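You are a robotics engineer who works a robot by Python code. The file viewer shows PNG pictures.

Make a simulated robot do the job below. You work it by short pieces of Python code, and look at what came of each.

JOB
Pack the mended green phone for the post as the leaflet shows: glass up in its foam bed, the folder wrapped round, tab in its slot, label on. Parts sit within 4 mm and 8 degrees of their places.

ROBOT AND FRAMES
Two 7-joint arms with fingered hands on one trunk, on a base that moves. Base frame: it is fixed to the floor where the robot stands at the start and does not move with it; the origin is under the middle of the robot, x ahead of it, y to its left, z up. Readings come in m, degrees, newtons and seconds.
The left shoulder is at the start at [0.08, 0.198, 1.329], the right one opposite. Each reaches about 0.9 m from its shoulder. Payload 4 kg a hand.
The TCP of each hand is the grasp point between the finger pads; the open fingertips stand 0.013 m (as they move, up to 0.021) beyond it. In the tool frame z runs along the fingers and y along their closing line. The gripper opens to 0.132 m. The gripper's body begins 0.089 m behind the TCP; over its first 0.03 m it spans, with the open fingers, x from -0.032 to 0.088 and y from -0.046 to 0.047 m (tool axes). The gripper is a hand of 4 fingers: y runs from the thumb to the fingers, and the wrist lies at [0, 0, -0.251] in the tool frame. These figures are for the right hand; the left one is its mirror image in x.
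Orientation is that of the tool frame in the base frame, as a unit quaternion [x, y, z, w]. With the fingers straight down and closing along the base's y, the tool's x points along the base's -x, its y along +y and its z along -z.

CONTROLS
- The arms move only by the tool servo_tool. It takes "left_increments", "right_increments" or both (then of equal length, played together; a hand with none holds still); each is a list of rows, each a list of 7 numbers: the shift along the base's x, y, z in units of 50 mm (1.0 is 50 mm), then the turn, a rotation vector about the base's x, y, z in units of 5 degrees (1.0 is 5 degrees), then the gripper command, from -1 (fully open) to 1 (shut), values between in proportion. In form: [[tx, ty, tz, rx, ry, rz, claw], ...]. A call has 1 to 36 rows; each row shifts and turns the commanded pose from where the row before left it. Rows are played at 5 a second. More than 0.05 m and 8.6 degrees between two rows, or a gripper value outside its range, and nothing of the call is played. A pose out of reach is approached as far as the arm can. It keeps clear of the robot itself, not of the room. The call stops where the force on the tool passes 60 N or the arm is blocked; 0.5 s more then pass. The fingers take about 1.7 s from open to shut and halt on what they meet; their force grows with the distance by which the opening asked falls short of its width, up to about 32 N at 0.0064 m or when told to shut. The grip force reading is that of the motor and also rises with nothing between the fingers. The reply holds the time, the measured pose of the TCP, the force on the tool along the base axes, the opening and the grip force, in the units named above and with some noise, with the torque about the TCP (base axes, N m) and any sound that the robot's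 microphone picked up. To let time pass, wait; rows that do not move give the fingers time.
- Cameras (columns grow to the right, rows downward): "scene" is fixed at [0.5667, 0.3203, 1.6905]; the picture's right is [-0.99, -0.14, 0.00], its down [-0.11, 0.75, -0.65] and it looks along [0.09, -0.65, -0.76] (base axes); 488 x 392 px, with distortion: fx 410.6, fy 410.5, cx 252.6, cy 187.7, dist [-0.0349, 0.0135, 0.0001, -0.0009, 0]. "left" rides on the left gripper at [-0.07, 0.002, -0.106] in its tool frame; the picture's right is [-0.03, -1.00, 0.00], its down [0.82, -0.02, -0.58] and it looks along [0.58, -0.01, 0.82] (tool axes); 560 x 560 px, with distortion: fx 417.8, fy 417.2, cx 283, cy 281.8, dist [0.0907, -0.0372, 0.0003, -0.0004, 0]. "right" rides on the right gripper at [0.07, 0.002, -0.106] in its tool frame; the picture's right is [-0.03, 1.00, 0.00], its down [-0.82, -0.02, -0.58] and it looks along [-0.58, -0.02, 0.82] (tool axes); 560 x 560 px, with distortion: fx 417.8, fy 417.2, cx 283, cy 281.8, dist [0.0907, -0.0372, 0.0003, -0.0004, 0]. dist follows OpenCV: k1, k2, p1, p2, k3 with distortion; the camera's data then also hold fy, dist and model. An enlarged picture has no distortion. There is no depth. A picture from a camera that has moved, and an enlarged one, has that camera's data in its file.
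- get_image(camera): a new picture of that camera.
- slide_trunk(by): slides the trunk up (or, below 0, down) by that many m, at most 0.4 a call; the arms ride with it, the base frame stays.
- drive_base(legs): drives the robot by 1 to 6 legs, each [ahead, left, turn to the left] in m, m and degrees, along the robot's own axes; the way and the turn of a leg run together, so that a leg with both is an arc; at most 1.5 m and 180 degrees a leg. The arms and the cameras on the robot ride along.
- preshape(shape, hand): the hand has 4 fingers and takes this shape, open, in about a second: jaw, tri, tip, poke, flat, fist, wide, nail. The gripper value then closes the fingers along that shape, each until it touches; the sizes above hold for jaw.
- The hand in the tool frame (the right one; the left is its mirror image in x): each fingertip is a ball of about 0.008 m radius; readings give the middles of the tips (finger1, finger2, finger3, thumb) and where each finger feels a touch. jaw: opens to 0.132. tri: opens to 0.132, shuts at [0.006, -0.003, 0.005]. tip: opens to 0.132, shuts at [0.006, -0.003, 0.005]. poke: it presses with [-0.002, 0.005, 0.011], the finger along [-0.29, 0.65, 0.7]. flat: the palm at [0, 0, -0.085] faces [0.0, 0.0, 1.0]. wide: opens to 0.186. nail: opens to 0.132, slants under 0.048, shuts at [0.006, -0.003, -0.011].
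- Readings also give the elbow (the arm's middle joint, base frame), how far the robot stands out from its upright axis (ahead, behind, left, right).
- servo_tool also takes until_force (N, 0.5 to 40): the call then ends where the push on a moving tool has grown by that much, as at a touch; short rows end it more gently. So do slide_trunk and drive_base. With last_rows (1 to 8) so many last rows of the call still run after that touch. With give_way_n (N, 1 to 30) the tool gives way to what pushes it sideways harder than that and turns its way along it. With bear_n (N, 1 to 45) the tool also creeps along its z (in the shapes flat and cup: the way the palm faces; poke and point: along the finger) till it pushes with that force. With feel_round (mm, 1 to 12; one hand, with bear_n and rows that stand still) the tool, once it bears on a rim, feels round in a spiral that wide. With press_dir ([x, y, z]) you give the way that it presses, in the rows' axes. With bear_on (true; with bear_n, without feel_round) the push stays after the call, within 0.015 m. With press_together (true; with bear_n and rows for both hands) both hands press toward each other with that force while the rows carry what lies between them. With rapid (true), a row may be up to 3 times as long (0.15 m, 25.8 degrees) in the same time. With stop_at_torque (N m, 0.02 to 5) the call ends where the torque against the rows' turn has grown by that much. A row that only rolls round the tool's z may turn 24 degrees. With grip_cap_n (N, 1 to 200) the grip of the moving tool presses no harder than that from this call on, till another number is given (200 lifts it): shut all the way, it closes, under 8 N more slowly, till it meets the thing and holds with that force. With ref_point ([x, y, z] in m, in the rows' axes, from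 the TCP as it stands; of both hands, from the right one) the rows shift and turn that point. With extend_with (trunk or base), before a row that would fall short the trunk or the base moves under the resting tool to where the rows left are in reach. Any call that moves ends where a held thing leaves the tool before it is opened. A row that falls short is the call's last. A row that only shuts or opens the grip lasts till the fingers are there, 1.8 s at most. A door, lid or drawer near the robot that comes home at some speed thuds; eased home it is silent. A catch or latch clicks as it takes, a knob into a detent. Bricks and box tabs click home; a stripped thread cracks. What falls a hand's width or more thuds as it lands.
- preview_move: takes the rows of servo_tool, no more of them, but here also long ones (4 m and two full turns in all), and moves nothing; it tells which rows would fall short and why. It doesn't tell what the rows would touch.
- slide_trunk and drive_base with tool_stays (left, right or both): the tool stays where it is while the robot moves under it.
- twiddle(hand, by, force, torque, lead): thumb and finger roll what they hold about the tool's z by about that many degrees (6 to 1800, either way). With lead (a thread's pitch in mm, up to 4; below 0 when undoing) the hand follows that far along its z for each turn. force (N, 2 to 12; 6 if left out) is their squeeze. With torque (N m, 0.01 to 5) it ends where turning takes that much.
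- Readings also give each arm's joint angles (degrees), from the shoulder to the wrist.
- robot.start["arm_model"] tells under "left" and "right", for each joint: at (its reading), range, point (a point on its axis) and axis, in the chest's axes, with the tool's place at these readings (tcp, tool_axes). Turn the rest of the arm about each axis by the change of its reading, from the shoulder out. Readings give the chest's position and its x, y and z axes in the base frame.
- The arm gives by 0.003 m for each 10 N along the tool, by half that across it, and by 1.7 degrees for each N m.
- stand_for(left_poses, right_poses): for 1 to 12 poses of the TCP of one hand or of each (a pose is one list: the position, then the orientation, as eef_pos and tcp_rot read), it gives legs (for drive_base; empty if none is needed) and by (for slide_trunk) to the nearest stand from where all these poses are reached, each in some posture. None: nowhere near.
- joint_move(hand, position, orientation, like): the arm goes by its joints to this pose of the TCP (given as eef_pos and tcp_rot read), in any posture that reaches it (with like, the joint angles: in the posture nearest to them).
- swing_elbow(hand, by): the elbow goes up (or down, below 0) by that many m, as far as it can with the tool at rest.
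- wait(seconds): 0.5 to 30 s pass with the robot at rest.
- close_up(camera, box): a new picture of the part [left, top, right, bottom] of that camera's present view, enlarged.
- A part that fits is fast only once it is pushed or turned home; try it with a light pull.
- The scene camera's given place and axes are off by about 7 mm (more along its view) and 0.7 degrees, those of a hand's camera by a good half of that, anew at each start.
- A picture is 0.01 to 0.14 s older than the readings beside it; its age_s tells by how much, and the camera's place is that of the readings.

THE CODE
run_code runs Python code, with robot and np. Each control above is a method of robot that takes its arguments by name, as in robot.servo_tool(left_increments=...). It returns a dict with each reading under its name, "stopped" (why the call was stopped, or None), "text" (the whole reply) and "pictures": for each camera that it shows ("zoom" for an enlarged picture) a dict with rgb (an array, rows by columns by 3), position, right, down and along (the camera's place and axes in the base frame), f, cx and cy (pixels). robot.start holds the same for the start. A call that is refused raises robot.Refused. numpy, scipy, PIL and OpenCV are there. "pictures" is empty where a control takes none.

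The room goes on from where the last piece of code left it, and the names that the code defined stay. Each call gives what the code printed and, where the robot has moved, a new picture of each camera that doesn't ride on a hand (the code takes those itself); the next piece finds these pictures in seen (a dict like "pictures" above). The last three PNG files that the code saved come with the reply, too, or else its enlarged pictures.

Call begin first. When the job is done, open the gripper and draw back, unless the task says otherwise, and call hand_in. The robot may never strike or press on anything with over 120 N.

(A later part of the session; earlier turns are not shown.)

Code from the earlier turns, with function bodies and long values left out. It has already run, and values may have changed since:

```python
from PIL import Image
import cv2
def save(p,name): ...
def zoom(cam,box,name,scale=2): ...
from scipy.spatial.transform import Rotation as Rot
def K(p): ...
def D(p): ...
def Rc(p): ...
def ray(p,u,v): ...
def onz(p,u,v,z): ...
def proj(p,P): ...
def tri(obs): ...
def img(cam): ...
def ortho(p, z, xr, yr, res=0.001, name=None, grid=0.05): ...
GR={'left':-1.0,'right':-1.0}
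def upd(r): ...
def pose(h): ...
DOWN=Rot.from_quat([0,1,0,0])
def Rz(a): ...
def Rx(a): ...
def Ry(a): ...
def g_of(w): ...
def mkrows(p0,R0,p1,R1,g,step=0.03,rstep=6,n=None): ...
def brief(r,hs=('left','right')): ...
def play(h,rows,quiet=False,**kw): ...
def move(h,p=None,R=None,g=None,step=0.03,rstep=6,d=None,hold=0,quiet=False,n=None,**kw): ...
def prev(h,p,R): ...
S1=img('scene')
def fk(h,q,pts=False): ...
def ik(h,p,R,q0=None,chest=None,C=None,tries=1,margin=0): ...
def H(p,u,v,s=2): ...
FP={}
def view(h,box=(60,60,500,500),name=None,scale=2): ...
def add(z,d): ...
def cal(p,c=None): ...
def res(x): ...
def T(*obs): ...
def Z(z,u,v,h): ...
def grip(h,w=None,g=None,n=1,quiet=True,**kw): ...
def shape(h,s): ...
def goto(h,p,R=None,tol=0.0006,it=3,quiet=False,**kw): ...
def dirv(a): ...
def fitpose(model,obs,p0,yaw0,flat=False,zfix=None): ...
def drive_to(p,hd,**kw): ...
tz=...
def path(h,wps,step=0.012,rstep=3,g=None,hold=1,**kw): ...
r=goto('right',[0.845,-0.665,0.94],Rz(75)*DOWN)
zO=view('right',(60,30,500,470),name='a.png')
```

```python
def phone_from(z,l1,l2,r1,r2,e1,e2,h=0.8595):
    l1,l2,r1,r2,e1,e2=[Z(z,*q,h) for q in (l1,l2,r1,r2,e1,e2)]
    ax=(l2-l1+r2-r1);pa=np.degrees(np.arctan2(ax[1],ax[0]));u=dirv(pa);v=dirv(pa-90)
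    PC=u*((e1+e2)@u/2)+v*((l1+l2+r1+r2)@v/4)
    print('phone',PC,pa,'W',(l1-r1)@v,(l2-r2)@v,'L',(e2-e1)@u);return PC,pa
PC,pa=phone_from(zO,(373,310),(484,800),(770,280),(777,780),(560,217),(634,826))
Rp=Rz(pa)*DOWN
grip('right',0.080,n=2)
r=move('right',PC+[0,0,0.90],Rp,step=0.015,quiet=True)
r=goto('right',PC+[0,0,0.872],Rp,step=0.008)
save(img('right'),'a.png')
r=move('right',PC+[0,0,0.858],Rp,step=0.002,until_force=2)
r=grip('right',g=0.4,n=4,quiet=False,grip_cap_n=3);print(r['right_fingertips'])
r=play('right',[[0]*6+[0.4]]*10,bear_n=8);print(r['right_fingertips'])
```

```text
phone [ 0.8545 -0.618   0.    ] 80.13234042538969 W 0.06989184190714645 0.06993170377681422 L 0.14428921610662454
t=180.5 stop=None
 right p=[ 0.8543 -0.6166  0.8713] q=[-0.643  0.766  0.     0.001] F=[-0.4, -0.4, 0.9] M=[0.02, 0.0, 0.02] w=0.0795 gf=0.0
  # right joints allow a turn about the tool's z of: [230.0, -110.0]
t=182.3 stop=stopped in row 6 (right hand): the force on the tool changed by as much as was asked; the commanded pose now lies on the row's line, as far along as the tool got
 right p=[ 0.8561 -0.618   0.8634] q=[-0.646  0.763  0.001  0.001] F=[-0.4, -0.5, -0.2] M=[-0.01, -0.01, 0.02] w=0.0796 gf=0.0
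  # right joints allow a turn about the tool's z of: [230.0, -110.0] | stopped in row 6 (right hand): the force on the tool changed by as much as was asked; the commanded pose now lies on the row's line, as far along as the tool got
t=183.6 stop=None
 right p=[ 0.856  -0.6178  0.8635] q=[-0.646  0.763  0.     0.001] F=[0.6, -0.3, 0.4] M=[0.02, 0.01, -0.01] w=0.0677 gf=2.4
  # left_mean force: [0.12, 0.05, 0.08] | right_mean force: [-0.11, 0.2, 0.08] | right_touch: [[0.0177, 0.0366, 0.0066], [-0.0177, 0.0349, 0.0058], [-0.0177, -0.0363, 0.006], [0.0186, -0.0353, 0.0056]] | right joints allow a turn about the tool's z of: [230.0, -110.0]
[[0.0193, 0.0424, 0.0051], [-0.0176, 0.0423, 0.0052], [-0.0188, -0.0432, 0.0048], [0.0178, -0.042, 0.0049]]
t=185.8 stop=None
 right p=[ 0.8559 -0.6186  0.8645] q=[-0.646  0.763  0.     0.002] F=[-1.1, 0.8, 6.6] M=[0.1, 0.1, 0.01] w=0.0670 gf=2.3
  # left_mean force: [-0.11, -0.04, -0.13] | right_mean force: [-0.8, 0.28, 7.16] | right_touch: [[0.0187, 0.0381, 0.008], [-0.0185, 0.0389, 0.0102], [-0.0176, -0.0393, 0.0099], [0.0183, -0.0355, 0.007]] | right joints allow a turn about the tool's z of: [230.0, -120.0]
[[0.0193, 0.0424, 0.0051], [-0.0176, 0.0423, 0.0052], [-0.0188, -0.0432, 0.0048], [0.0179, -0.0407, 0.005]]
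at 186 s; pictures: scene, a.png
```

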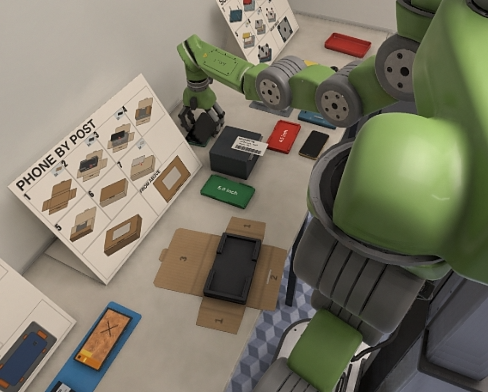

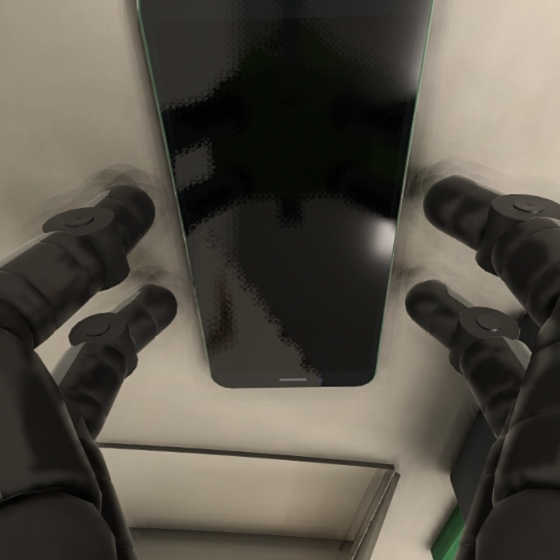

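```python
def tch(r,h='right'):
    print('   w',r[h+'_grip_width'],'gf',r[h+'_grip_force'],'touch',r.get(h+'_touch'),'tips',r[h+'_fingertips'])
r=grip('right',g=0.4,n=4,grip_cap_n=10);tch(r)
r=move('right',d=[0,0,0.010],step=0.002,hold=3);tch(r)
I1=img('right')
for k in range(2):
    rows=[]
    for a in ([0,0,0.006],[0,0,-0.006],[0.008,0,0],[-0.008,0,0],[0,0.008,0],[0,-0.008,0]):
        rows+=[list(np.array(a)/0.05)+[0,0,0,0.4],[0]*6+[0.4]]
    r=play('right',rows+[[0]*6+[0.4]]*2,quiet=True);tch(r)
    if r['stopped']: break
save(img('right'),'a.png')
```

```text
w 0.0651 gf 10.4 touch [[0.0181, 0.0371, 0.0076], [-0.0194, 0.0366, 0.0078], [-0.019, -0.035, 0.0076], [0.0174, -0.0354, 0.0059]] tips [[0.0184, 0.0409, 0.005], [-0.0177, 0.0408, 0.0048], [-0.0178, -0.0405, 0.0042], [0.0179, -0.0397, 0.0048]]
t=188.6 stop=None
 right p=[ 0.8541 -0.6189  0.8688] q=[-0.646  0.763 -0.001  0.   ] F=[0.3, -0.3, -1.4] M=[-0.01, -0.03, 0.01] w=0.0651 gf=10.0
  # left_mean force: [0.06, -0.09, -0.11] | right_mean force: [-0.33, -0.45, -1.4] | right_touch: [[0.0184, 0.0363, 0.0058], [-0.0183, 0.0347, 0.0068], [-0.0182, -0.0359, 0.0078], [0.0182, -0.0352, 0.0066]] | right joints allow a turn about the tool's z of: [230.0, -110.0]
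   w 0.0651 gf 10.0 touch [[0.0184, 0.0363, 0.0058], [-0.0183, 0.0347, 0.0068], [-0.0182, -0.0359, 0.0078], [0.0182, -0.0352, 0.0066]] tips [[0.0184, 0.0409, 0.005], [-0.0177, 0.0408, 0.0048], [-0.0178, -0.0405, 0.0042], [0.0189, -0.0407, 0.0047]]
   w 0.0651 gf 9.7 touch [[0.0183, 0.0358, 0.0069], [-0.0176, 0.0344, 0.0075], [-0.0182, -0.0362, 0.0074], [0.0172, -0.0345, 0.0064]] tips [[0.0184, 0.0409, 0.005], [-0.0185, 0.0393, 0.0046], [-0.0178, -0.0405, 0.0042], [0.0189, -0.0407, 0.0047]]
t=194.2 stop=stopped in row 12 (right hand): the held thing left the tool; the commanded pose is now the measured one
 right p=[ 0.8558 -0.6101  0.8718] q=[-0.647  0.763 -0.004  0.002] F=[-0.7, -0.5, 1.8] M=[0.05, -0.05, -0.01] w=0.0473 gf=10.2
  # right_touch: [[0.0146, 0.0304, 0.0131], [-0.0205, 0.0309, 0.0139], [-0.0176, -0.0401, 0.0127], -] | right joints allow a turn about the tool's z of: [230.0, -110.0] | stopped in row 12 (right hand): the held thing left the tool; the commanded pose is now the measured one
   w 0.0473 gf 10.2 touch [[0.0146, 0.0304, 0.0131], [-0.0205, 0.0309, 0.0139], [-0.0176, -0.0401, 0.0127], None] tips [[0.0185, 0.0304, 0.0036], [-0.0181, 0.0312, 0.0053], [-0.0187, -0.0388, 0.005], [0.0183, -0.0237, 0.0028]]
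at 194 s; pictures: scene, a.png
```

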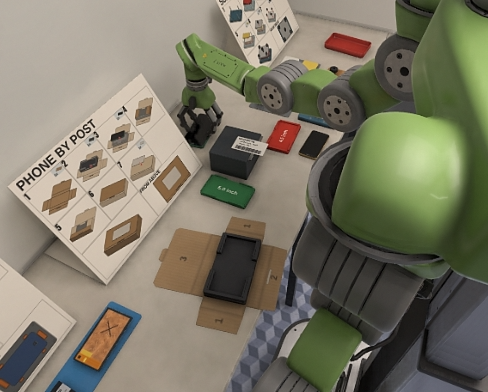

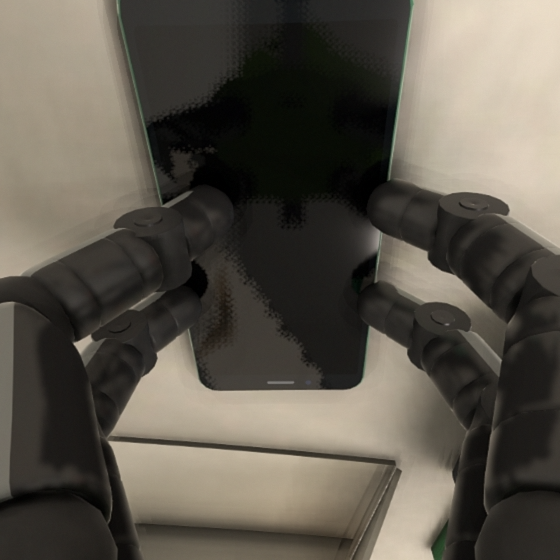

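```python
r=move('right',d=[0,0,0.02],step=0.005,quiet=True)
grip('right',0.11,n=2)
r=goto('right',[0.845,-0.675,0.94],Rz(80)*DOWN)
zO=view('right',(60,30,500,470),name='a.png')
r=goto('right',[0.83,-0.66,0.97],Rz(80)*DOWN,quiet=True)
grip('right',0.068,n=3)
box=[175,45,255,125]
z1=robot.close_up(camera='scene',box=box)['pictures']['zoom']['rgb']
r=shape('right','wide');tch(r)
for g in (-0.8,-0.7,-0.55):
    r=grip('right',g=g,n=2);tch(r)
z2=robot.close_up(camera='scene',box=box)['pictures']['zoom']['rgb']
Image.fromarray(np.hstack([z1,z2]).astype('uint8')).resize((1464,588),Image.LANCZOS).save('b.png')
```

```text
t=201.8 stop=None
 right p=[ 0.8441 -0.6743  0.9399] q=[-0.643  0.766  0.     0.   ] F=[0.4, -0.3, 0.5] M=[0.06, -0.01, 0.02] w=0.1089 gf=0.0
  # right joints allow a turn about the tool's z of: [240.0, -110.0]
   w 0.1509 gf 0.0 touch None tips [[0.0175, 0.1015, -0.0111], [-0.017, 0.1015, -0.0122], [-0.0177, -0.1012, -0.0109], [0.0181, -0.0941, -0.0076]]
   w 0.1677 gf 0.0 touch None tips [[0.0179, 0.0911, -0.0055], [-0.0181, 0.0922, -0.0062], [-0.0178, -0.0922, -0.0053], [0.0178, -0.0908, -0.0068]]
   w 0.156 gf 0.1 touch None tips [[0.018, 0.0856, -0.0013], [-0.018, 0.0867, -0.003], [-0.0183, -0.085, -0.0015], [0.0182, -0.0866, -0.0026]]
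   w 0.1427 gf 0.0 touch None tips [[0.0184, 0.0789, 0.0018], [-0.0184, 0.0809, 0.0022], [-0.0183, -0.0807, 0.0015], [0.0181, -0.0799, 0.0007]]
at 212 s; pictures: scene, a.png, b.png
```

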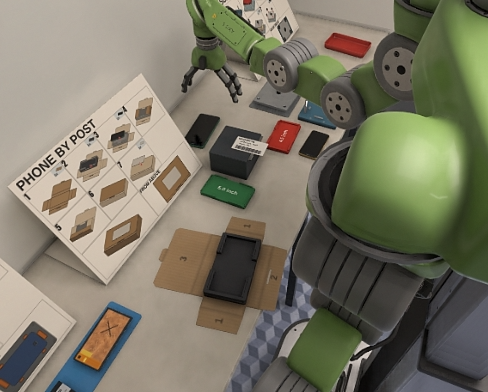

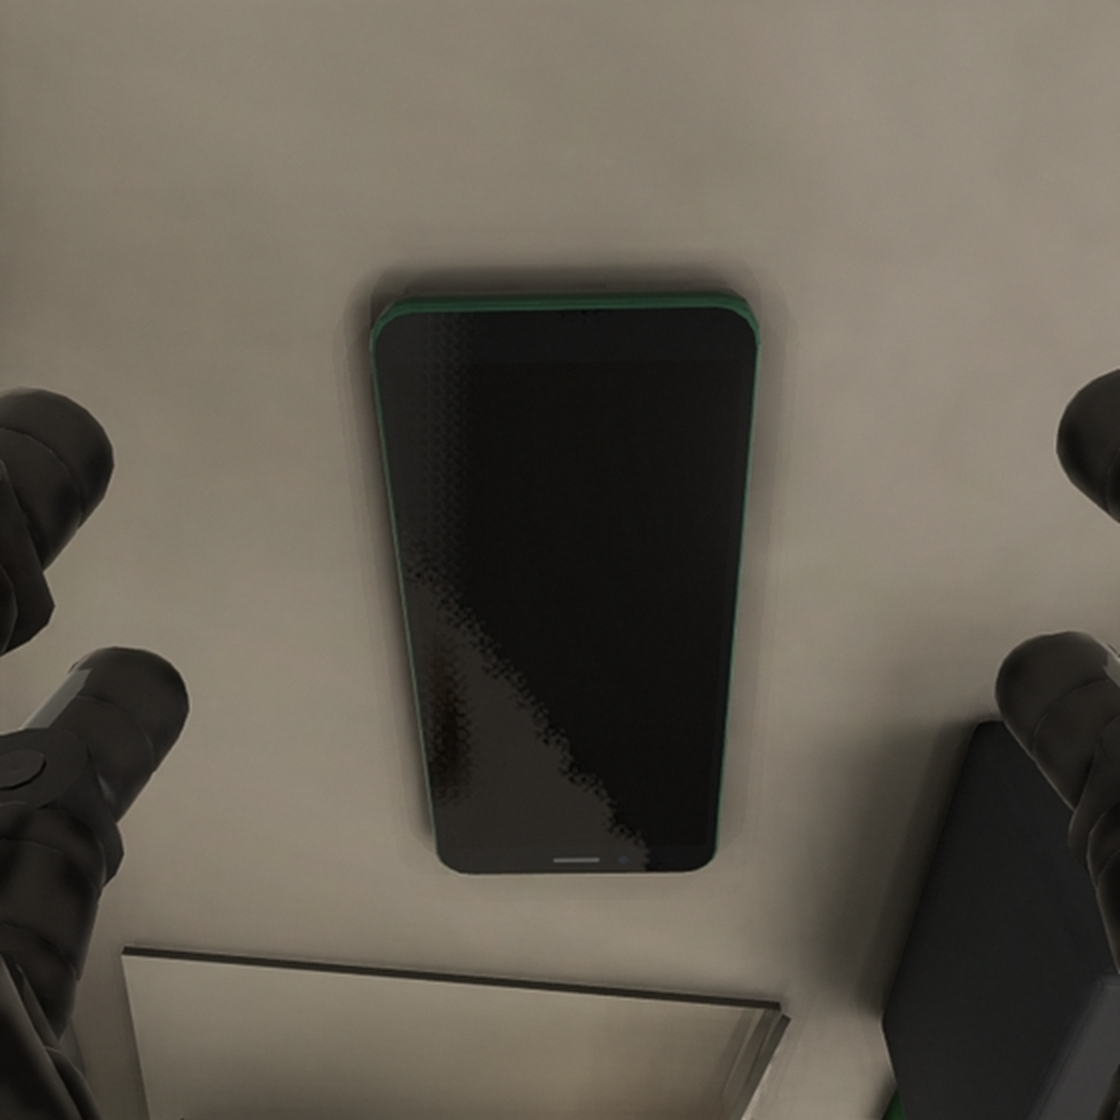

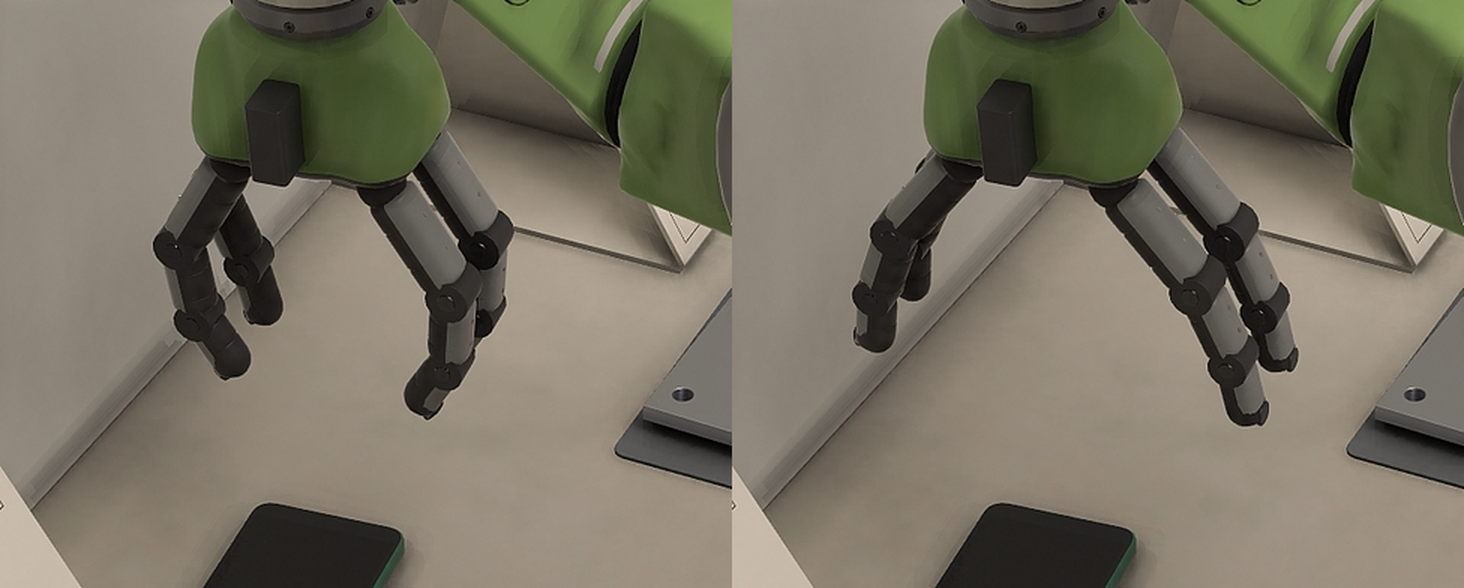

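```python
PC,pa=phone_from(zO,(373,400),(435,840),(756,400),(718,840),(565,309),(577,872))
print('leaflet base',Z(zO,123,948,0.85),Z(zO,780,1003,0.85),Z(zO,790,1018,0.85))
print('printer',Z(zO,976,724,0.85),Z(zO,885,1025,0.85))
u=dirv(pa);print('tip outer',PC+0.096*u+0.027*dirv(pa-90),PC+0.096*u-0.027*dirv(pa-90))
ortho(cal(S1),0.855,(0.4,1.1),(-1.0,-0.2),0.0008,'a.png',0.05)
```

```text
phone [ 0.859  -0.6115  0.    ] 79.84572641372945 W 0.07089229809641442 0.06982425135440458 L 0.14376858901222098
leaflet base [ 1.0056 -0.5254  0.85  ] [ 0.8259 -0.4636  0.85  ] [ 0.8236 -0.4557  0.85  ]
printer [ 0.7707 -0.5618  0.85  ] [ 0.7959 -0.4466  0.85  ]
tip outer [ 0.9025 -0.5218  0.    ] [ 0.8494 -0.5122  0.    ]
at 212 s; pictures: a.png
```

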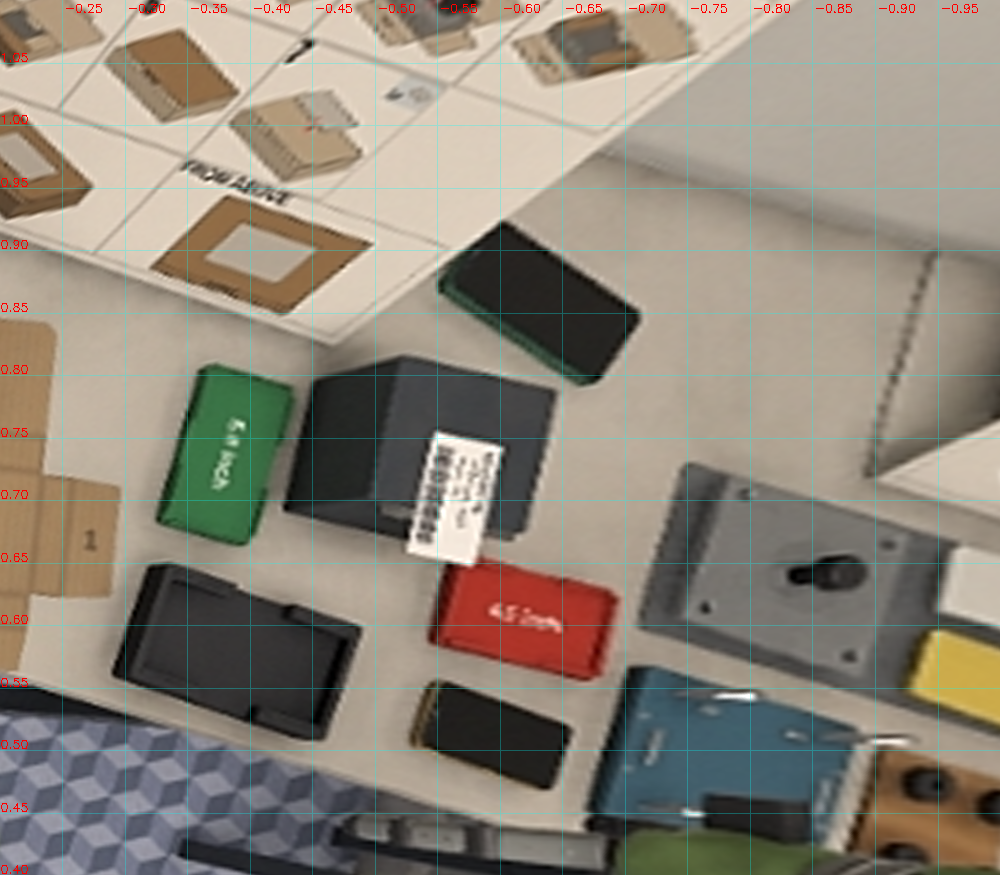

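```python
Rp=Rz(pa-90)*DOWN
grip('right',g=-0.72,n=2)
r=move('right',[0.85,-0.635,0.97],Rp,quiet=True)
r=move('right',PC+[0,0,0.90],Rp,step=0.015,quiet=True)
r=goto('right',PC+[0,0,0.875],Rp,step=0.008);tch(r)
save(img('right'),'a.png')
r=move('right',PC+[0,0,0.850],Rp,step=0.002,until_force=2);tch(r)
r=play('right',[[0]*6+[-0.2]]*8,bear_n=4,grip_cap_n=4);tch(r)
r=play('right',[[0]*6+[-0.2]]*8,bear_n=8);tch(r)
r=grip('right',g=-0.2,n=4,grip_cap_n=10,quiet=False);tch(r)
save(img('right'),'b.png')
```

```text
t=220.7 stop=None
 right p=[ 0.8595 -0.6102  0.8743] q=[0.089 0.996 0.    0.002] F=[-0.1, -0.5, 0.7] M=[-0.03, 0.03, -0.01] w=0.1595 gf=0.0
  # right joints allow a turn about the tool's z of: [140.0, -200.0]
   w 0.1595 gf 0.0 touch None tips [[0.0184, 0.0876, -0.0043], [-0.0183, 0.0879, -0.0041], [-0.0181, -0.0881, -0.0046], [0.0187, -0.0878, -0.0028]]
t=223.9 stop=stopped in row 13 (right hand): the force on the tool changed by as much as was asked; the commanded pose now lies on the row's line, as far along as the tool got
 right p=[ 0.86   -0.6132  0.8534] q=[ 0.089  0.996 -0.001 -0.002] F=[0.0, -0.2, 0.3] M=[0.02, 0.01, 0.0] w=0.1599 gf=0.1
  # right_touch: [-, [-0.0177, 0.0887, 0.0045], -, -] | right joints allow a turn about the tool's z of: [140.0, -210.0] | stopped in row 13 (right hand): the force on the tool changed by as much as was asked; the commanded pose now lies on the row's line, as far along as the tool got
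   w 0.1599 gf 0.1 touch [None, [-0.0177, 0.0887, 0.0045], None, None] tips [[0.0184, 0.0876, -0.0043], [-0.0183, 0.0879, -0.0041], [-0.0181, -0.0881, -0.0046], [0.0184, -0.0887, -0.0031]]
t=225.8 stop=None
 right p=[ 0.8611 -0.6131  0.8593] q=[ 0.089  0.996 -0.001  0.   ] F=[0.4, 0.8, 4.4] M=[0.09, 0.0, 0.02] w=0.1434 gf=3.6
  # left_mean force: [-0.25, 0.13, -0.29] | right_mean force: [0.24, 1.06, 6.23] | right_touch: [[0.018, 0.0763, 0.003], [-0.0179, 0.0748, 0.0017], [-0.018, -0.0748, 0.0029], [0.0188, -0.0743, 0.0027]] | right joints allow a turn about the tool's z of: [140.0, -210.0]
   w 0.1434 gf 3.6 touch [[0.018, 0.0763, 0.003], [-0.0179, 0.0748, 0.0017], [-0.018, -0.0748, 0.0029], [0.0188, -0.0743, 0.0027]] tips [[0.0178, 0.0815, 0.002], [-0.017, 0.0799, 0.0023], [-0.0177, -0.0804, 0.0014], [0.0192, -0.0801, 0.0018]]
t=227.6 stop=None
 right p=[ 0.8617 -0.6122  0.8585] q=[ 0.089  0.996 -0.002  0.001] F=[-0.1, 1.4, 7.3] M=[0.05, -0.03, 0.06] w=0.1433 gf=3.3
  # left_mean force: [-0.04, 0.16, -0.16] | right_mean force: [0.08, 1.14, 7.25] | right_touch: [[0.0178, 0.0773, 0.0032], [-0.018, 0.0755, 0.0015], [-0.0173, -0.0749, 0.0038], [0.0187, -0.0752, 0.0027]] | right joints allow a turn about the tool's z of: [140.0, -210.0]
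   w 0.1433 gf 3.3 touch [[0.0178, 0.0773, 0.0032], [-0.018, 0.0755, 0.0015], [-0.0173, -0.0749, 0.0038], [0.0187, -0.0752, 0.0027]] tips [[0.0178, 0.0815, 0.002], [-0.0181, 0.0812, 0.0008], [-0.0177, -0.0804, 0.0014], [0.0188, -0.0788, 0.0025]]
t=228.5 stop=None
 right p=[ 0.8616 -0.6124  0.8586] q=[ 0.089  0.996 -0.002  0.   ] F=[0.2, 1.2, 7.6] M=[0.07, -0.01, 0.03] w=0.1441 gf=10.1
  # left_mean force: [0.05, -0.16, 0.02] | right_mean force: [0.26, 1.0, 8.07] | right_touch: [[0.0187, 0.076, 0.002], [-0.0177, 0.0751, 0.001], [-0.0182, -0.0741, 0.002], [0.019, -0.0732, 0.0023]] | right joints allow a turn about the tool's z of: [140.0, -210.0]
   w 0.1441 gf 10.1 touch [[0.0187, 0.076, 0.002], [-0.0177, 0.0751, 0.001], [-0.0182, -0.0741, 0.002], [0.019, -0.0732, 0.0023]] tips [[0.0178, 0.0815, 0.002], [-0.0174, 0.0798, 0.0015], [-0.0186, -0.079, 0.0018], [0.0188, -0.0776, 0.0016]]
at 229 s; pictures: scene, a.png, b.png
```

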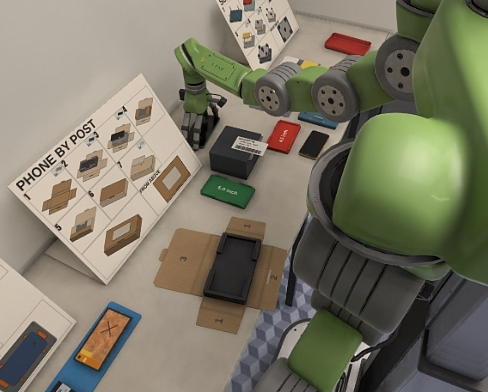

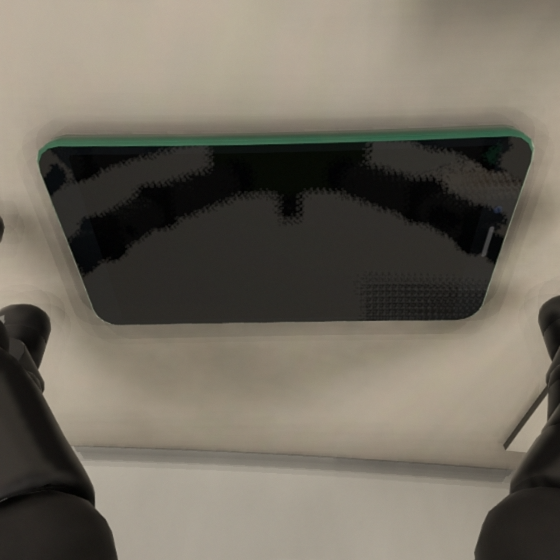

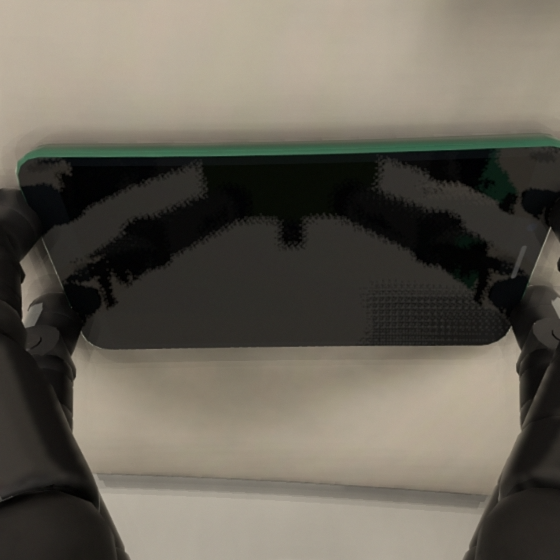

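```python
def tz(r,h='right'):
    t=r.get(h+'_touch'); 
    if not t: return None
    return [None if a is None else round(a[2]-b[2],4) for a,b in zip(t,r[h+'_fingertips'])]
r=move('right',d=[0,0,0.011],step=0.002,hold=3);tch(r)
def edge_row(h='right'):
    p=img(h);g=np.asarray(p['rgb']).astype(float)
    out=[]
    for c in (150,290,430):
        col=g[300:380,c-5:c+5].mean((1,2));d=np.diff(col);i=np.argmax(d);w=d[i-1:i+2];out.append(round(300+i+(w[2]-w[0])/w.sum(),1))
    return out
print(edge_row())
for k in range(3):
    rows=[]
    for a in ([0,0,0.006],[0,0,-0.006],[0.008,0,0],[-0.008,0,0],[0,-0.008,0],[0,0.008,0]):
        rows+=[list(np.array(a)/0.05)+[0,0,0,-0.2],[0]*6+[-0.2]]
    r=play('right',rows+[[0]*6+[-0.2]]*2,quiet=True);tch(r);print(edge_row())
    if r['stopped']: break
save(img('right'),'a.png')
```

```text
t=230.4 stop=None
 right p=[ 0.8592 -0.6123  0.863 ] q=[ 0.09   0.996 -0.001 -0.002] F=[0.8, 0.1, -1.6] M=[0.0, 0.02, 0.03] w=0.1440 gf=9.8
  # left_mean force: [-0.03, -0.21, -0.03] | right_mean force: [0.41, -0.39, -1.81] | right_touch: [[0.0173, 0.0742, 0.0001], [-0.018, 0.0737, -0.0001], [-0.0181, -0.0734, 0.0007], [0.0195, -0.0735, 0.0004]] | right joints allow a turn about the tool's z of: [140.0, -210.0]
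   w 0.144 gf 9.8 touch [[0.0173, 0.0742, 0.0001], [-0.018, 0.0737, -0.0001], [-0.0181, -0.0734, 0.0007], [0.0195, -0.0735, 0.0004]] tips [[0.0177, 0.0798, 0.0024], [-0.0174, 0.0798, 0.0015], [-0.0186, -0.079, 0.0018], [0.0188, -0.0776, 0.0016]]
[np.float64(347.2), np.float64(344.7), np.float64(343.4)]
   w 0.1413 gf 10.2 touch [[0.0181, 0.0751, -0.001], [-0.0185, 0.0753, 0.0011], [-0.0181, -0.0725, 0.002], [0.0194, -0.072, 0.0012]] tips [[0.0182, 0.081, 0.0018], [-0.0184, 0.0808, 0.0016], [-0.0183, -0.0779, 0.0035], [0.0181, -0.078, 0.0028]]
[np.float64(345.0), np.float64(343.2), np.float64(342.6)]
   w 0.1427 gf 9.8 touch [[0.0183, 0.0751, -0.0001], [-0.0177, 0.0742, -0.0003], [-0.0171, -0.0716, 0.0012], [0.0194, -0.0714, 0.0014]] tips [[0.0177, 0.0806, 0.0024], [-0.0179, 0.0806, 0.0025], [-0.0183, -0.0779, 0.0035], [0.0181, -0.078, 0.0028]]
[np.float64(346.1), np.float64(344.3), np.float64(343.8)]
   w 0.1431 gf 10.2 touch [[0.0176, 0.0736, -0.0004], [-0.0179, 0.0746, 0.0001], [-0.0175, -0.0732, 0.0012], [0.019, -0.0721, 0.0012]] tips [[0.0177, 0.0806, 0.0024], [-0.0179, 0.0806, 0.0025], [-0.0183, -0.0779, 0.002], [0.0181, -0.078, 0.0028]]
[np.float64(346.4), np.float64(344.6), np.float64(344.0)]
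at 239 s; pictures: scene, a.png
```

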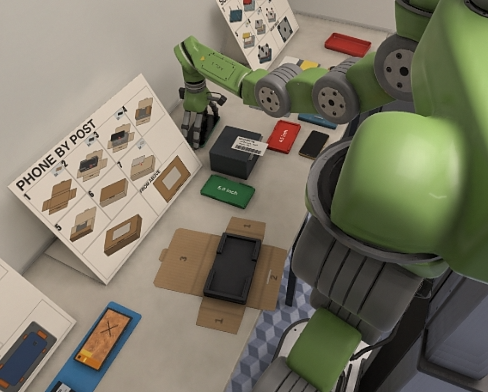

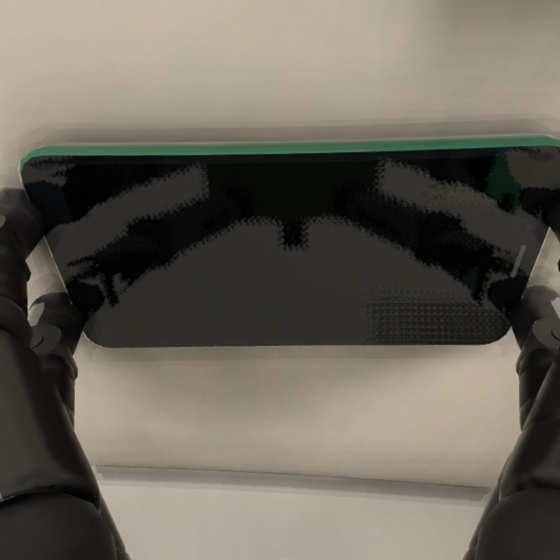

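```python
r=move('right',d=[0,-0.02,0.006],step=0.004,hold=2,quiet=True);tch(r);print(edge_row())
for k in range(3):
    rows=[]
    for a in ([0,0,0.014],[0,0,-0.014],[0.016,0,0],[-0.016,0,0],[0,-0.016,0],[0,0.016,0]):
        rows+=[list(np.array(a)/0.05)+[0,0,0,-0.2],[0]*6+[-0.2]]
    r=play('right',rows+[[0]*6+[-0.2]]*2,quiet=True);tch(r);print(edge_row())
    if r['stopped']: break
brief(r,('right',))
```

```text
w 0.1431 gf 9.9 touch [[0.0175, 0.0742, 0.0002], [-0.0178, 0.0744, -0.0005], [-0.0181, -0.0728, 0.0007], [0.0193, -0.0735, 0.0005]] tips [[0.0177, 0.0806, 0.0024], [-0.0179, 0.0806, 0.0025], [-0.0183, -0.0779, 0.002], [0.0181, -0.078, 0.0028]]
[np.float64(346.4), np.float64(344.6), np.float64(343.9)]
   w 0.1431 gf 10.3 touch [[0.018, 0.0737, 0.0008], [-0.0175, 0.0735, -0.0001], [-0.0181, -0.0726, 0.0019], [0.0188, -0.0728, 0.0011]] tips [[0.0177, 0.0806, 0.0024], [-0.0179, 0.0806, 0.0025], [-0.0183, -0.0779, 0.002], [0.0181, -0.078, 0.0028]]
[np.float64(346.3), np.float64(344.4), np.float64(343.7)]
   w 0.1431 gf 9.7 touch [[0.0186, 0.074, 0.0004], [-0.0181, 0.0742, 0.0], [-0.0181, -0.073, 0.0001], [0.0196, -0.0734, 0.0008]] tips [[0.0177, 0.0806, 0.0024], [-0.0179, 0.0806, 0.0025], [-0.0183, -0.0779, 0.002], [0.0181, -0.078, 0.0028]]
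[np.float64(346.2), np.float64(344.2), np.float64(343.6)]
   w 0.1431 gf 9.8 touch [[0.0181, 0.0741, 0.0008], [-0.0173, 0.0745, 0.0011], [-0.0181, -0.0727, 0.0011], [0.0195, -0.0736, 0.0018]] tips [[0.0177, 0.0806, 0.0024], [-0.0179, 0.0806, 0.0025], [-0.0183, -0.0779, 0.002], [0.0181, -0.078, 0.0028]]
[np.float64(346.2), np.float64(344.1), np.float64(343.3)]
t=250.1 stop=None
 right p=[ 0.8604 -0.633   0.8702] q=[ 0.09   0.996 -0.001 -0.003] F=[0.4, 0.2, -2.1] M=[0.0, -0.04, 0.02] w=0.1431 gf=9.8
  # left_mean force: [-0.14, -0.41, 0.24] | right_mean force: [-0.39, 0.39, -1.32] | right_touch: [[0.0181, 0.0741, 0.0008], [-0.0173, 0.0745, 0.0011], [-0.0181, -0.0727, 0.0011], [0.0195, -0.0736, 0.0018]] | right joints allow a turn about the tool's z of: [140.0, -200.0]
at 250 s; pictures: scene
```

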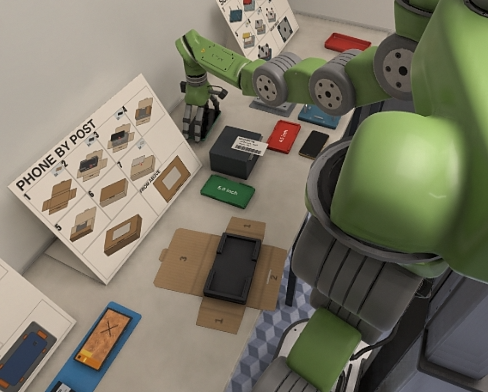

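```python
from scipy.interpolate import CubicSpline
from scipy.spatial.transform import Slerp
def smooth_rows(h,wps,n,g=None):
    p0,R0=pose(h)
    if g is None: g=GR[h]
    P=[p0];Rs=[R0]
    for p,R in wps: P.append(np.array(p,float));Rs.append(R if R is not None else Rs[-1])
    P=np.array(P);s=np.r_[0,np.cumsum(np.linalg.norm(np.diff(P,axis=0),axis=1)+1e-6)];s/=s[-1]
    cs=CubicSpline(s,P,bc_type='natural');sl=Slerp(s,Rot.concatenate(Rs))
    v=np.minimum(1,np.minimum(np.arange(1,n+1),np.arange(n,0,-1))/max(1,n/5));t=np.r_[0,np.cumsum(v)];t=np.clip(t/t[-1],0,1)
    Q=cs(t);RR=sl(t)
    return [list((Q[i+1]-Q[i])/0.05)+list((RR[i+1]*RR[i].inv()).as_rotvec(degrees=True)/5)+[g] for i in range(n)]
def pv(h,rows):
    r=robot.preview_move(**{h+'_increments':[[float(x) for x in q] for q in rows]});print('PREVIEW',r['text']);return r
Rq=Rz(-5.6)*DOWN
pv('right',smooth_rows('right',[([0.855,-0.633,0.952],None),([0.77,-0.59,0.952],None),([0.73,-0.45,0.952],None),([0.71,-0.30,0.948],Rq),([0.681,-0.147,0.905],Rq),([0.681,-0.147,0.875],Rq)],36))
```

```text
PREVIEW every row is in reach
right fingertips at the last pose, as now bent (base frame): [[0.669, -0.065, 0.874], [0.705, -0.069, 0.874], [0.691, -0.226, 0.873], [0.654, -0.222, 0.872]]
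at 250 s; pictures: scene
```

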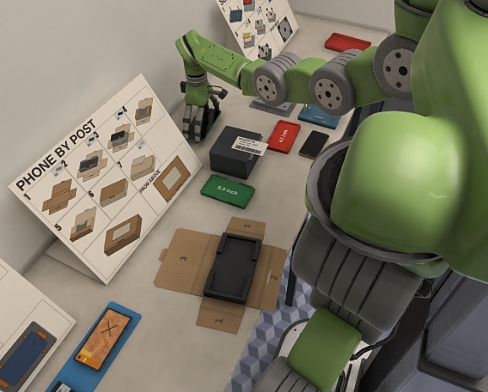

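```python
r=play('right',smooth_rows('right',[([0.855,-0.633,0.955],None)],14),quiet=True);tch(r);print(edge_row(),pose('right')[0])
if not r['stopped'] and pose('right')[0][2]>0.949:
    r=play('right',smooth_rows('right',[([0.78,-0.595,0.954],None),([0.735,-0.45,0.954],None),([0.71,-0.30,0.950],Rq),([0.695,-0.22,0.925],Rq),([0.681,-0.147,0.90],Rq)],36));tch(r)
    zP=view('right',(0,0,560,560),name='a.png')
```

```text
w 0.142 gf 10.3 touch [[0.018, 0.0743, 0.0008], [-0.0185, 0.0746, 0.0], [-0.0185, -0.0729, 0.0021], [0.0186, -0.0731, 0.0015]] tips [[0.0177, 0.0806, 0.0024], [-0.0179, 0.0806, 0.0025], [-0.0185, -0.079, 0.0025], [0.0181, -0.078, 0.0028]]
[np.float64(344.7), np.float64(347.1), np.float64(342.4)] [ 0.8537 -0.633   0.9569]
t=261.3 stop=None
 right p=[ 0.681  -0.1475  0.8986] q=[0.046 0.999 0.001 0.   ] F=[0.3, -0.7, -0.7] M=[0.04, -0.02, -0.02] w=0.1436 gf=9.8
  # right_touch: [[0.0178, 0.0746, 0.0022], [-0.0178, 0.0747, 0.0023], [-0.0175, -0.0735, 0.0019], [0.0195, -0.073, 0.0028]] | right joints allow a turn about the tool's z of: [120.0, -250.0]
   w 0.1436 gf 9.8 touch [[0.0178, 0.0746, 0.0022], [-0.0178, 0.0747, 0.0023], [-0.0175, -0.0735, 0.0019], [0.0195, -0.073, 0.0028]] tips [[0.0177, 0.0806, 0.0024], [-0.0177, 0.079, 0.0016], [-0.0176, -0.0789, 0.0023], [0.0189, -0.0784, 0.0023]]
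at 262 s; pictures: scene, a.png
```

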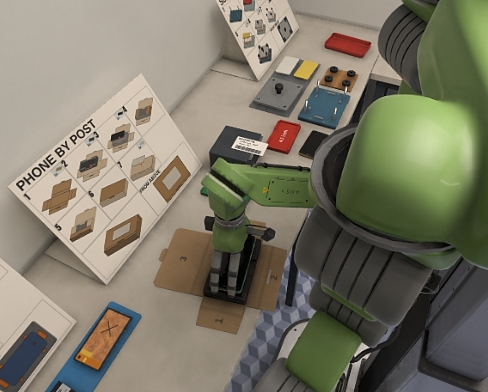

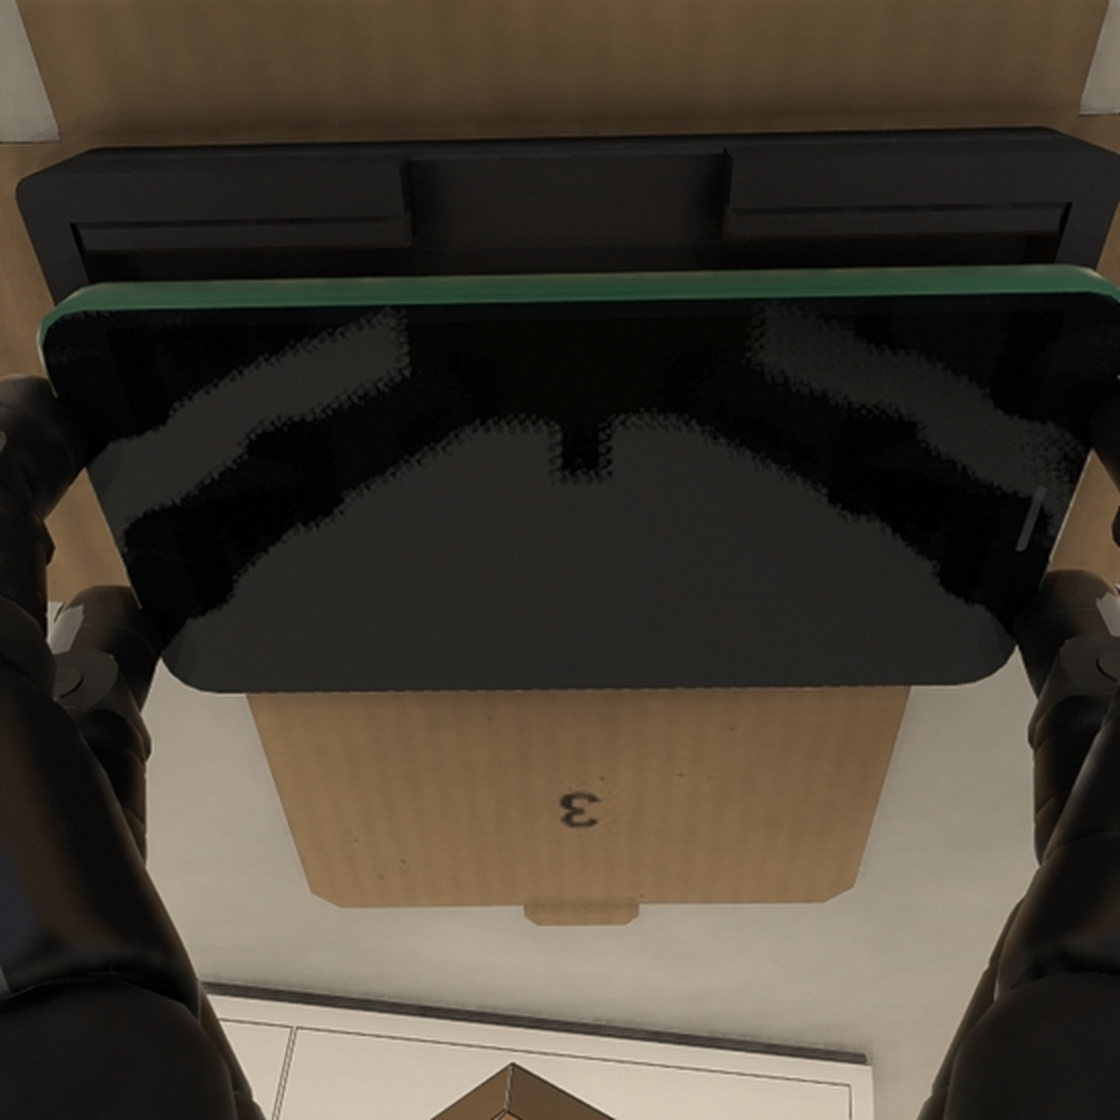

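```python
o={'in_fr':(70,223),'in_fl':(1073,202)}
h=0.8728
a,b=Z(zP,70,223,h),Z(zP,1073,202,h);print(a,b,np.linalg.norm(a-b))
fy=np.degrees(np.arctan2(*(b-a)[1::-1]));fc=(a+b)/2+0.0409*dirv(fy-90);print('foam',fc,fy-90)
print(Z(zP,58,140,0.8512),Z(zP,1080,114,0.8512),FP['base_fr'],FP['base_fl'])
for h in (0.894,0.896,0.898):
    n1,n2,f1,f2=[Z(zP,*q,h) for q in ((200,308),(900,294),(300,691),(900,686))]
    e1,e2=Z(zP,108,515,h),Z(zP,1072,515,h)
    ax=n2-n1+f2-f1;a_=np.degrees(np.arctan2(ax[1],ax[0]));u=dirv(a_);v=dirv(a_-90)
    c=u*((e1+e2)@u/2)+v*((n1+n2+f1+f2)@v/4)
    print(h,c,a_-90,'W',(f1+f2-n1-n2)@v/2,'L',(e2-e1)@u)
print(pose('right')[0])
```

```text
[ 0.6329 -0.218   0.8728] [ 0.6477 -0.0692  0.8728] 0.1495295148635084
foam [ 0.681  -0.1476  0.8728] -5.6748170622988
[ 0.624  -0.2265  0.8512] [ 0.6401 -0.0597  0.8512] [ 0.6237 -0.2256  0.8517] [ 0.6399 -0.0602  0.8517]
0.894 [ 0.6819 -0.1451  0.    ] -5.931107767171994 W 0.07076523717961347 L 0.150227393779674
0.896 [ 0.6806 -0.145   0.    ] -5.9311077671720085 W 0.06952052552209782 L 0.14758499765739208
0.898 [ 0.6793 -0.1449  0.    ] -5.93110776717198 W 0.06827581386458206 L 0.14494260153511018
[ 0.6811 -0.1475  0.8986]
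at 262 s; pictures: none, as the robot has not moved
```

```python
def rrect(c,yaw,W,L,r,z):
    P=[]
    for (sx,sy,a0) in ((1,1,0),(-1,1,90),(-1,-1,180),(1,-1,270)):
        for a in np.linspace(a0,a0+90,8): P.append([sx*(W/2-r)+r*np.cos(np.radians(a)),sy*(L/2-r)+r*np.sin(np.radians(a)),0])
    P=Rz(yaw).apply(P)+np.array([c[0],c[1],z]);return np.vstack([P,P[:1]])
def overlay(z,curves,name,gam=0.55,s=2):
    im=(255*(np.asarray(z['rgb'])/255.)**gam).astype('uint8');im=cv2.resize(im,None,fx=s,fy=s,interpolation=cv2.INTER_CUBIC)
    for P in curves:
        uv=(proj(cal(z),P)+0.5)*s-0.5;cv2.polylines(im,[np.round(uv*8).astype('int32')],False,(255,0,0),1,cv2.LINE_AA,3)
    Image.fromarray(im).save(name)
overlay(zP,[rrect((0.6806,-0.1468),-5.9,0.070,0.144,0.008,0.896),rrect(fc,-5.67,0.0818,0.1478,0.0002,0.8728)],'a.png')
```

```text
at 262 s; pictures: a.png
```

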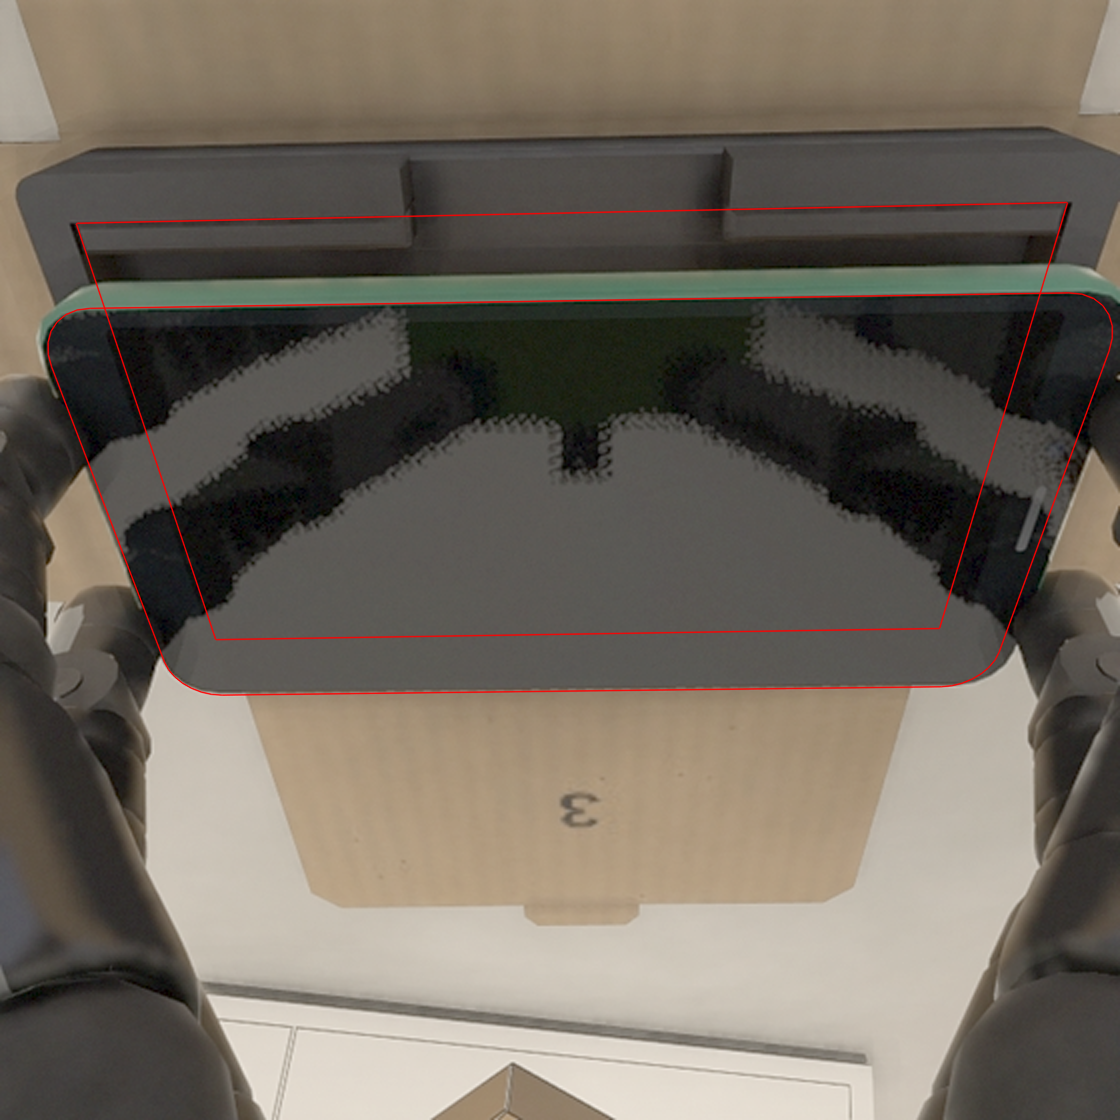

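```python
pt,Rt=pose('right');tg=pt+[0.0003,-0.0012,0];Rt=Rz(0.2)*Rt
r=move('right',tg+[0,0,-0.010],Rt,step=0.0025,hold=2,quiet=True)
r=move('right',tg+[0,0,-0.020],Rt,step=0.001,until_force=1.5);tch(r)
zP=view('right',(0,0,560,560))
a,b=None,None
overlay(zP,[rrect((0.681,-0.1476),-5.67,0.0705,0.1452,0.008,pose('right')[0][2]-0.0026),rrect(fc,-5.67,0.0818,0.1495,0.0002,0.8728)],'a.png')
```

```text
t=265.6 stop=stopped in row 9 (right hand): the force on the tool changed by as much as was asked; the commanded pose now lies on the row's line, as far along as the tool got
 right p=[ 0.6814 -0.1481  0.8832] q=[0.042 0.999 0.    0.   ] F=[0.6, 0.0, -1.6] M=[-0.07, 0.01, 0.0] w=0.1427 gf=10.1
  # right_touch: [[0.0184, 0.0743, 0.0018], [-0.0178, 0.0745, 0.0016], [-0.0179, -0.0732, 0.0027], [0.0186, -0.0731, 0.0026]] | right joints allow a turn about the tool's z of: [120.0, -250.0] | stopped in row 9 (right hand): the force on the tool changed by as much as was asked; the commanded pose now lies on the row's line, as far along as the tool got
   w 0.1427 gf 10.1 touch [[0.0184, 0.0743, 0.0018], [-0.0178, 0.0745, 0.0016], [-0.0179, -0.0732, 0.0027], [0.0186, -0.0731, 0.0026]] tips [[0.0177, 0.0806, 0.0024], [-0.0177, 0.079, 0.0016], [-0.0189, -0.0784, 0.0027], [0.0189, -0.0784, 0.0023]]
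at 266 s; pictures: scene, a.png
```

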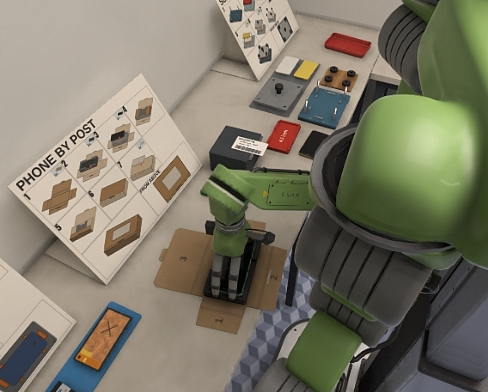

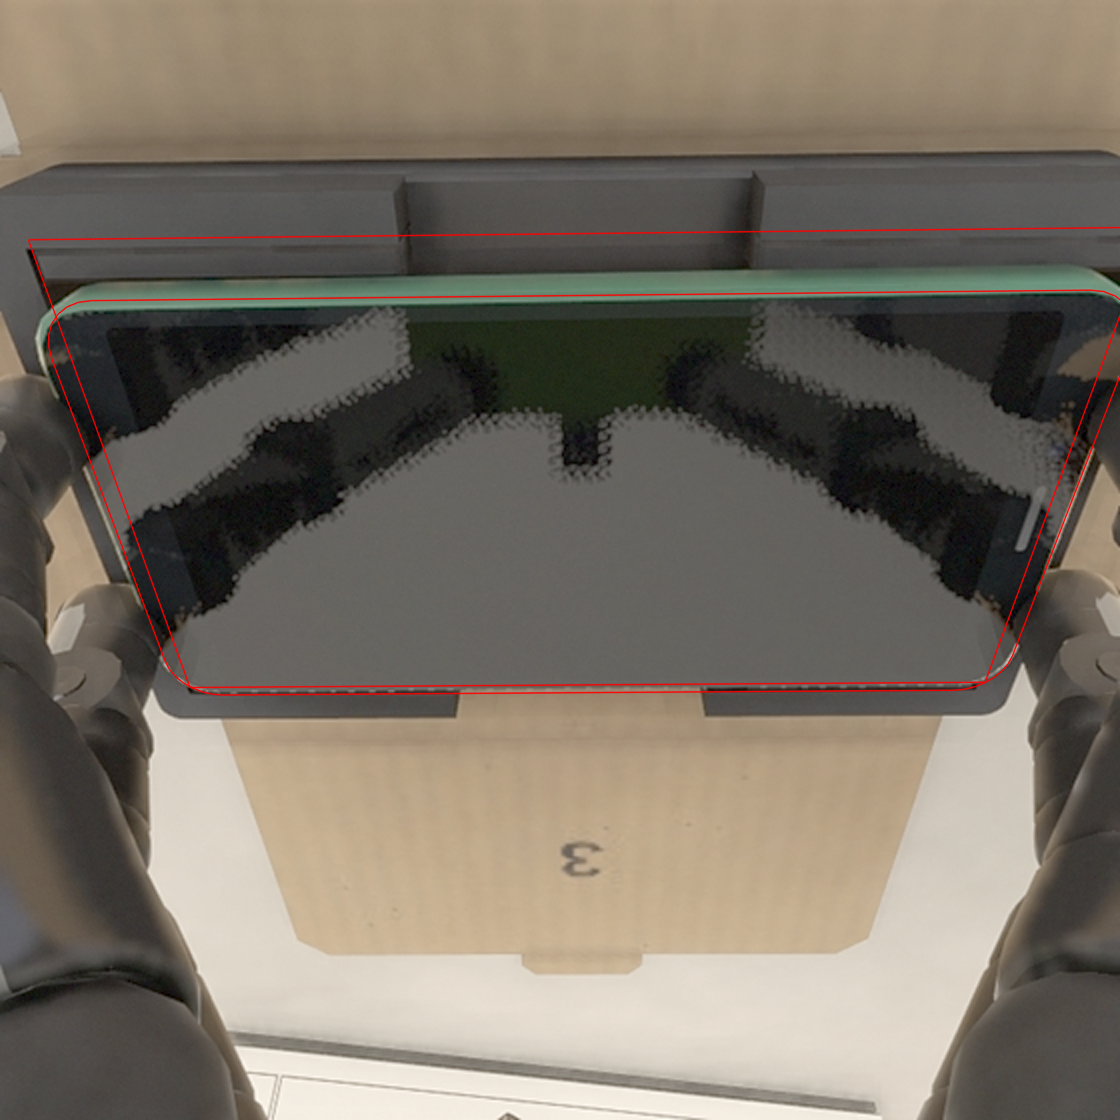

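```python
r=move('right',d=[0,-0.0004,-0.0008],n=1,hold=2,quiet=True)
r=grip('right',g=-0.72,n=3,quiet=False)
r=move('right',d=[0,0,0.02],step=0.005,quiet=True)
r=goto('right',[0.665,-0.146,0.945],Rz(-5.6)*DOWN,quiet=True)
zQ=view('right',(40,20,540,520));overlay(zQ,[],'a.png',0.7)
zz=zoom('scene',[195,222,280,312],'b.png')
```

```text
t=268.4 stop=None
 right p=[ 0.6822 -0.1495  0.8814] q=[0.042 0.999 0.    0.   ] F=[0.0, -0.2, 0.8] M=[0.02, 0.01, -0.01] w=0.1612 gf=0.1
  # left_mean force: [0.11, -0.09, -0.1] | right_mean force: [0.31, 0.37, 0.42] | right joints allow a turn about the tool's z of: [120.0, -250.0]
at 273 s; pictures: scene, a.png, b.png
```

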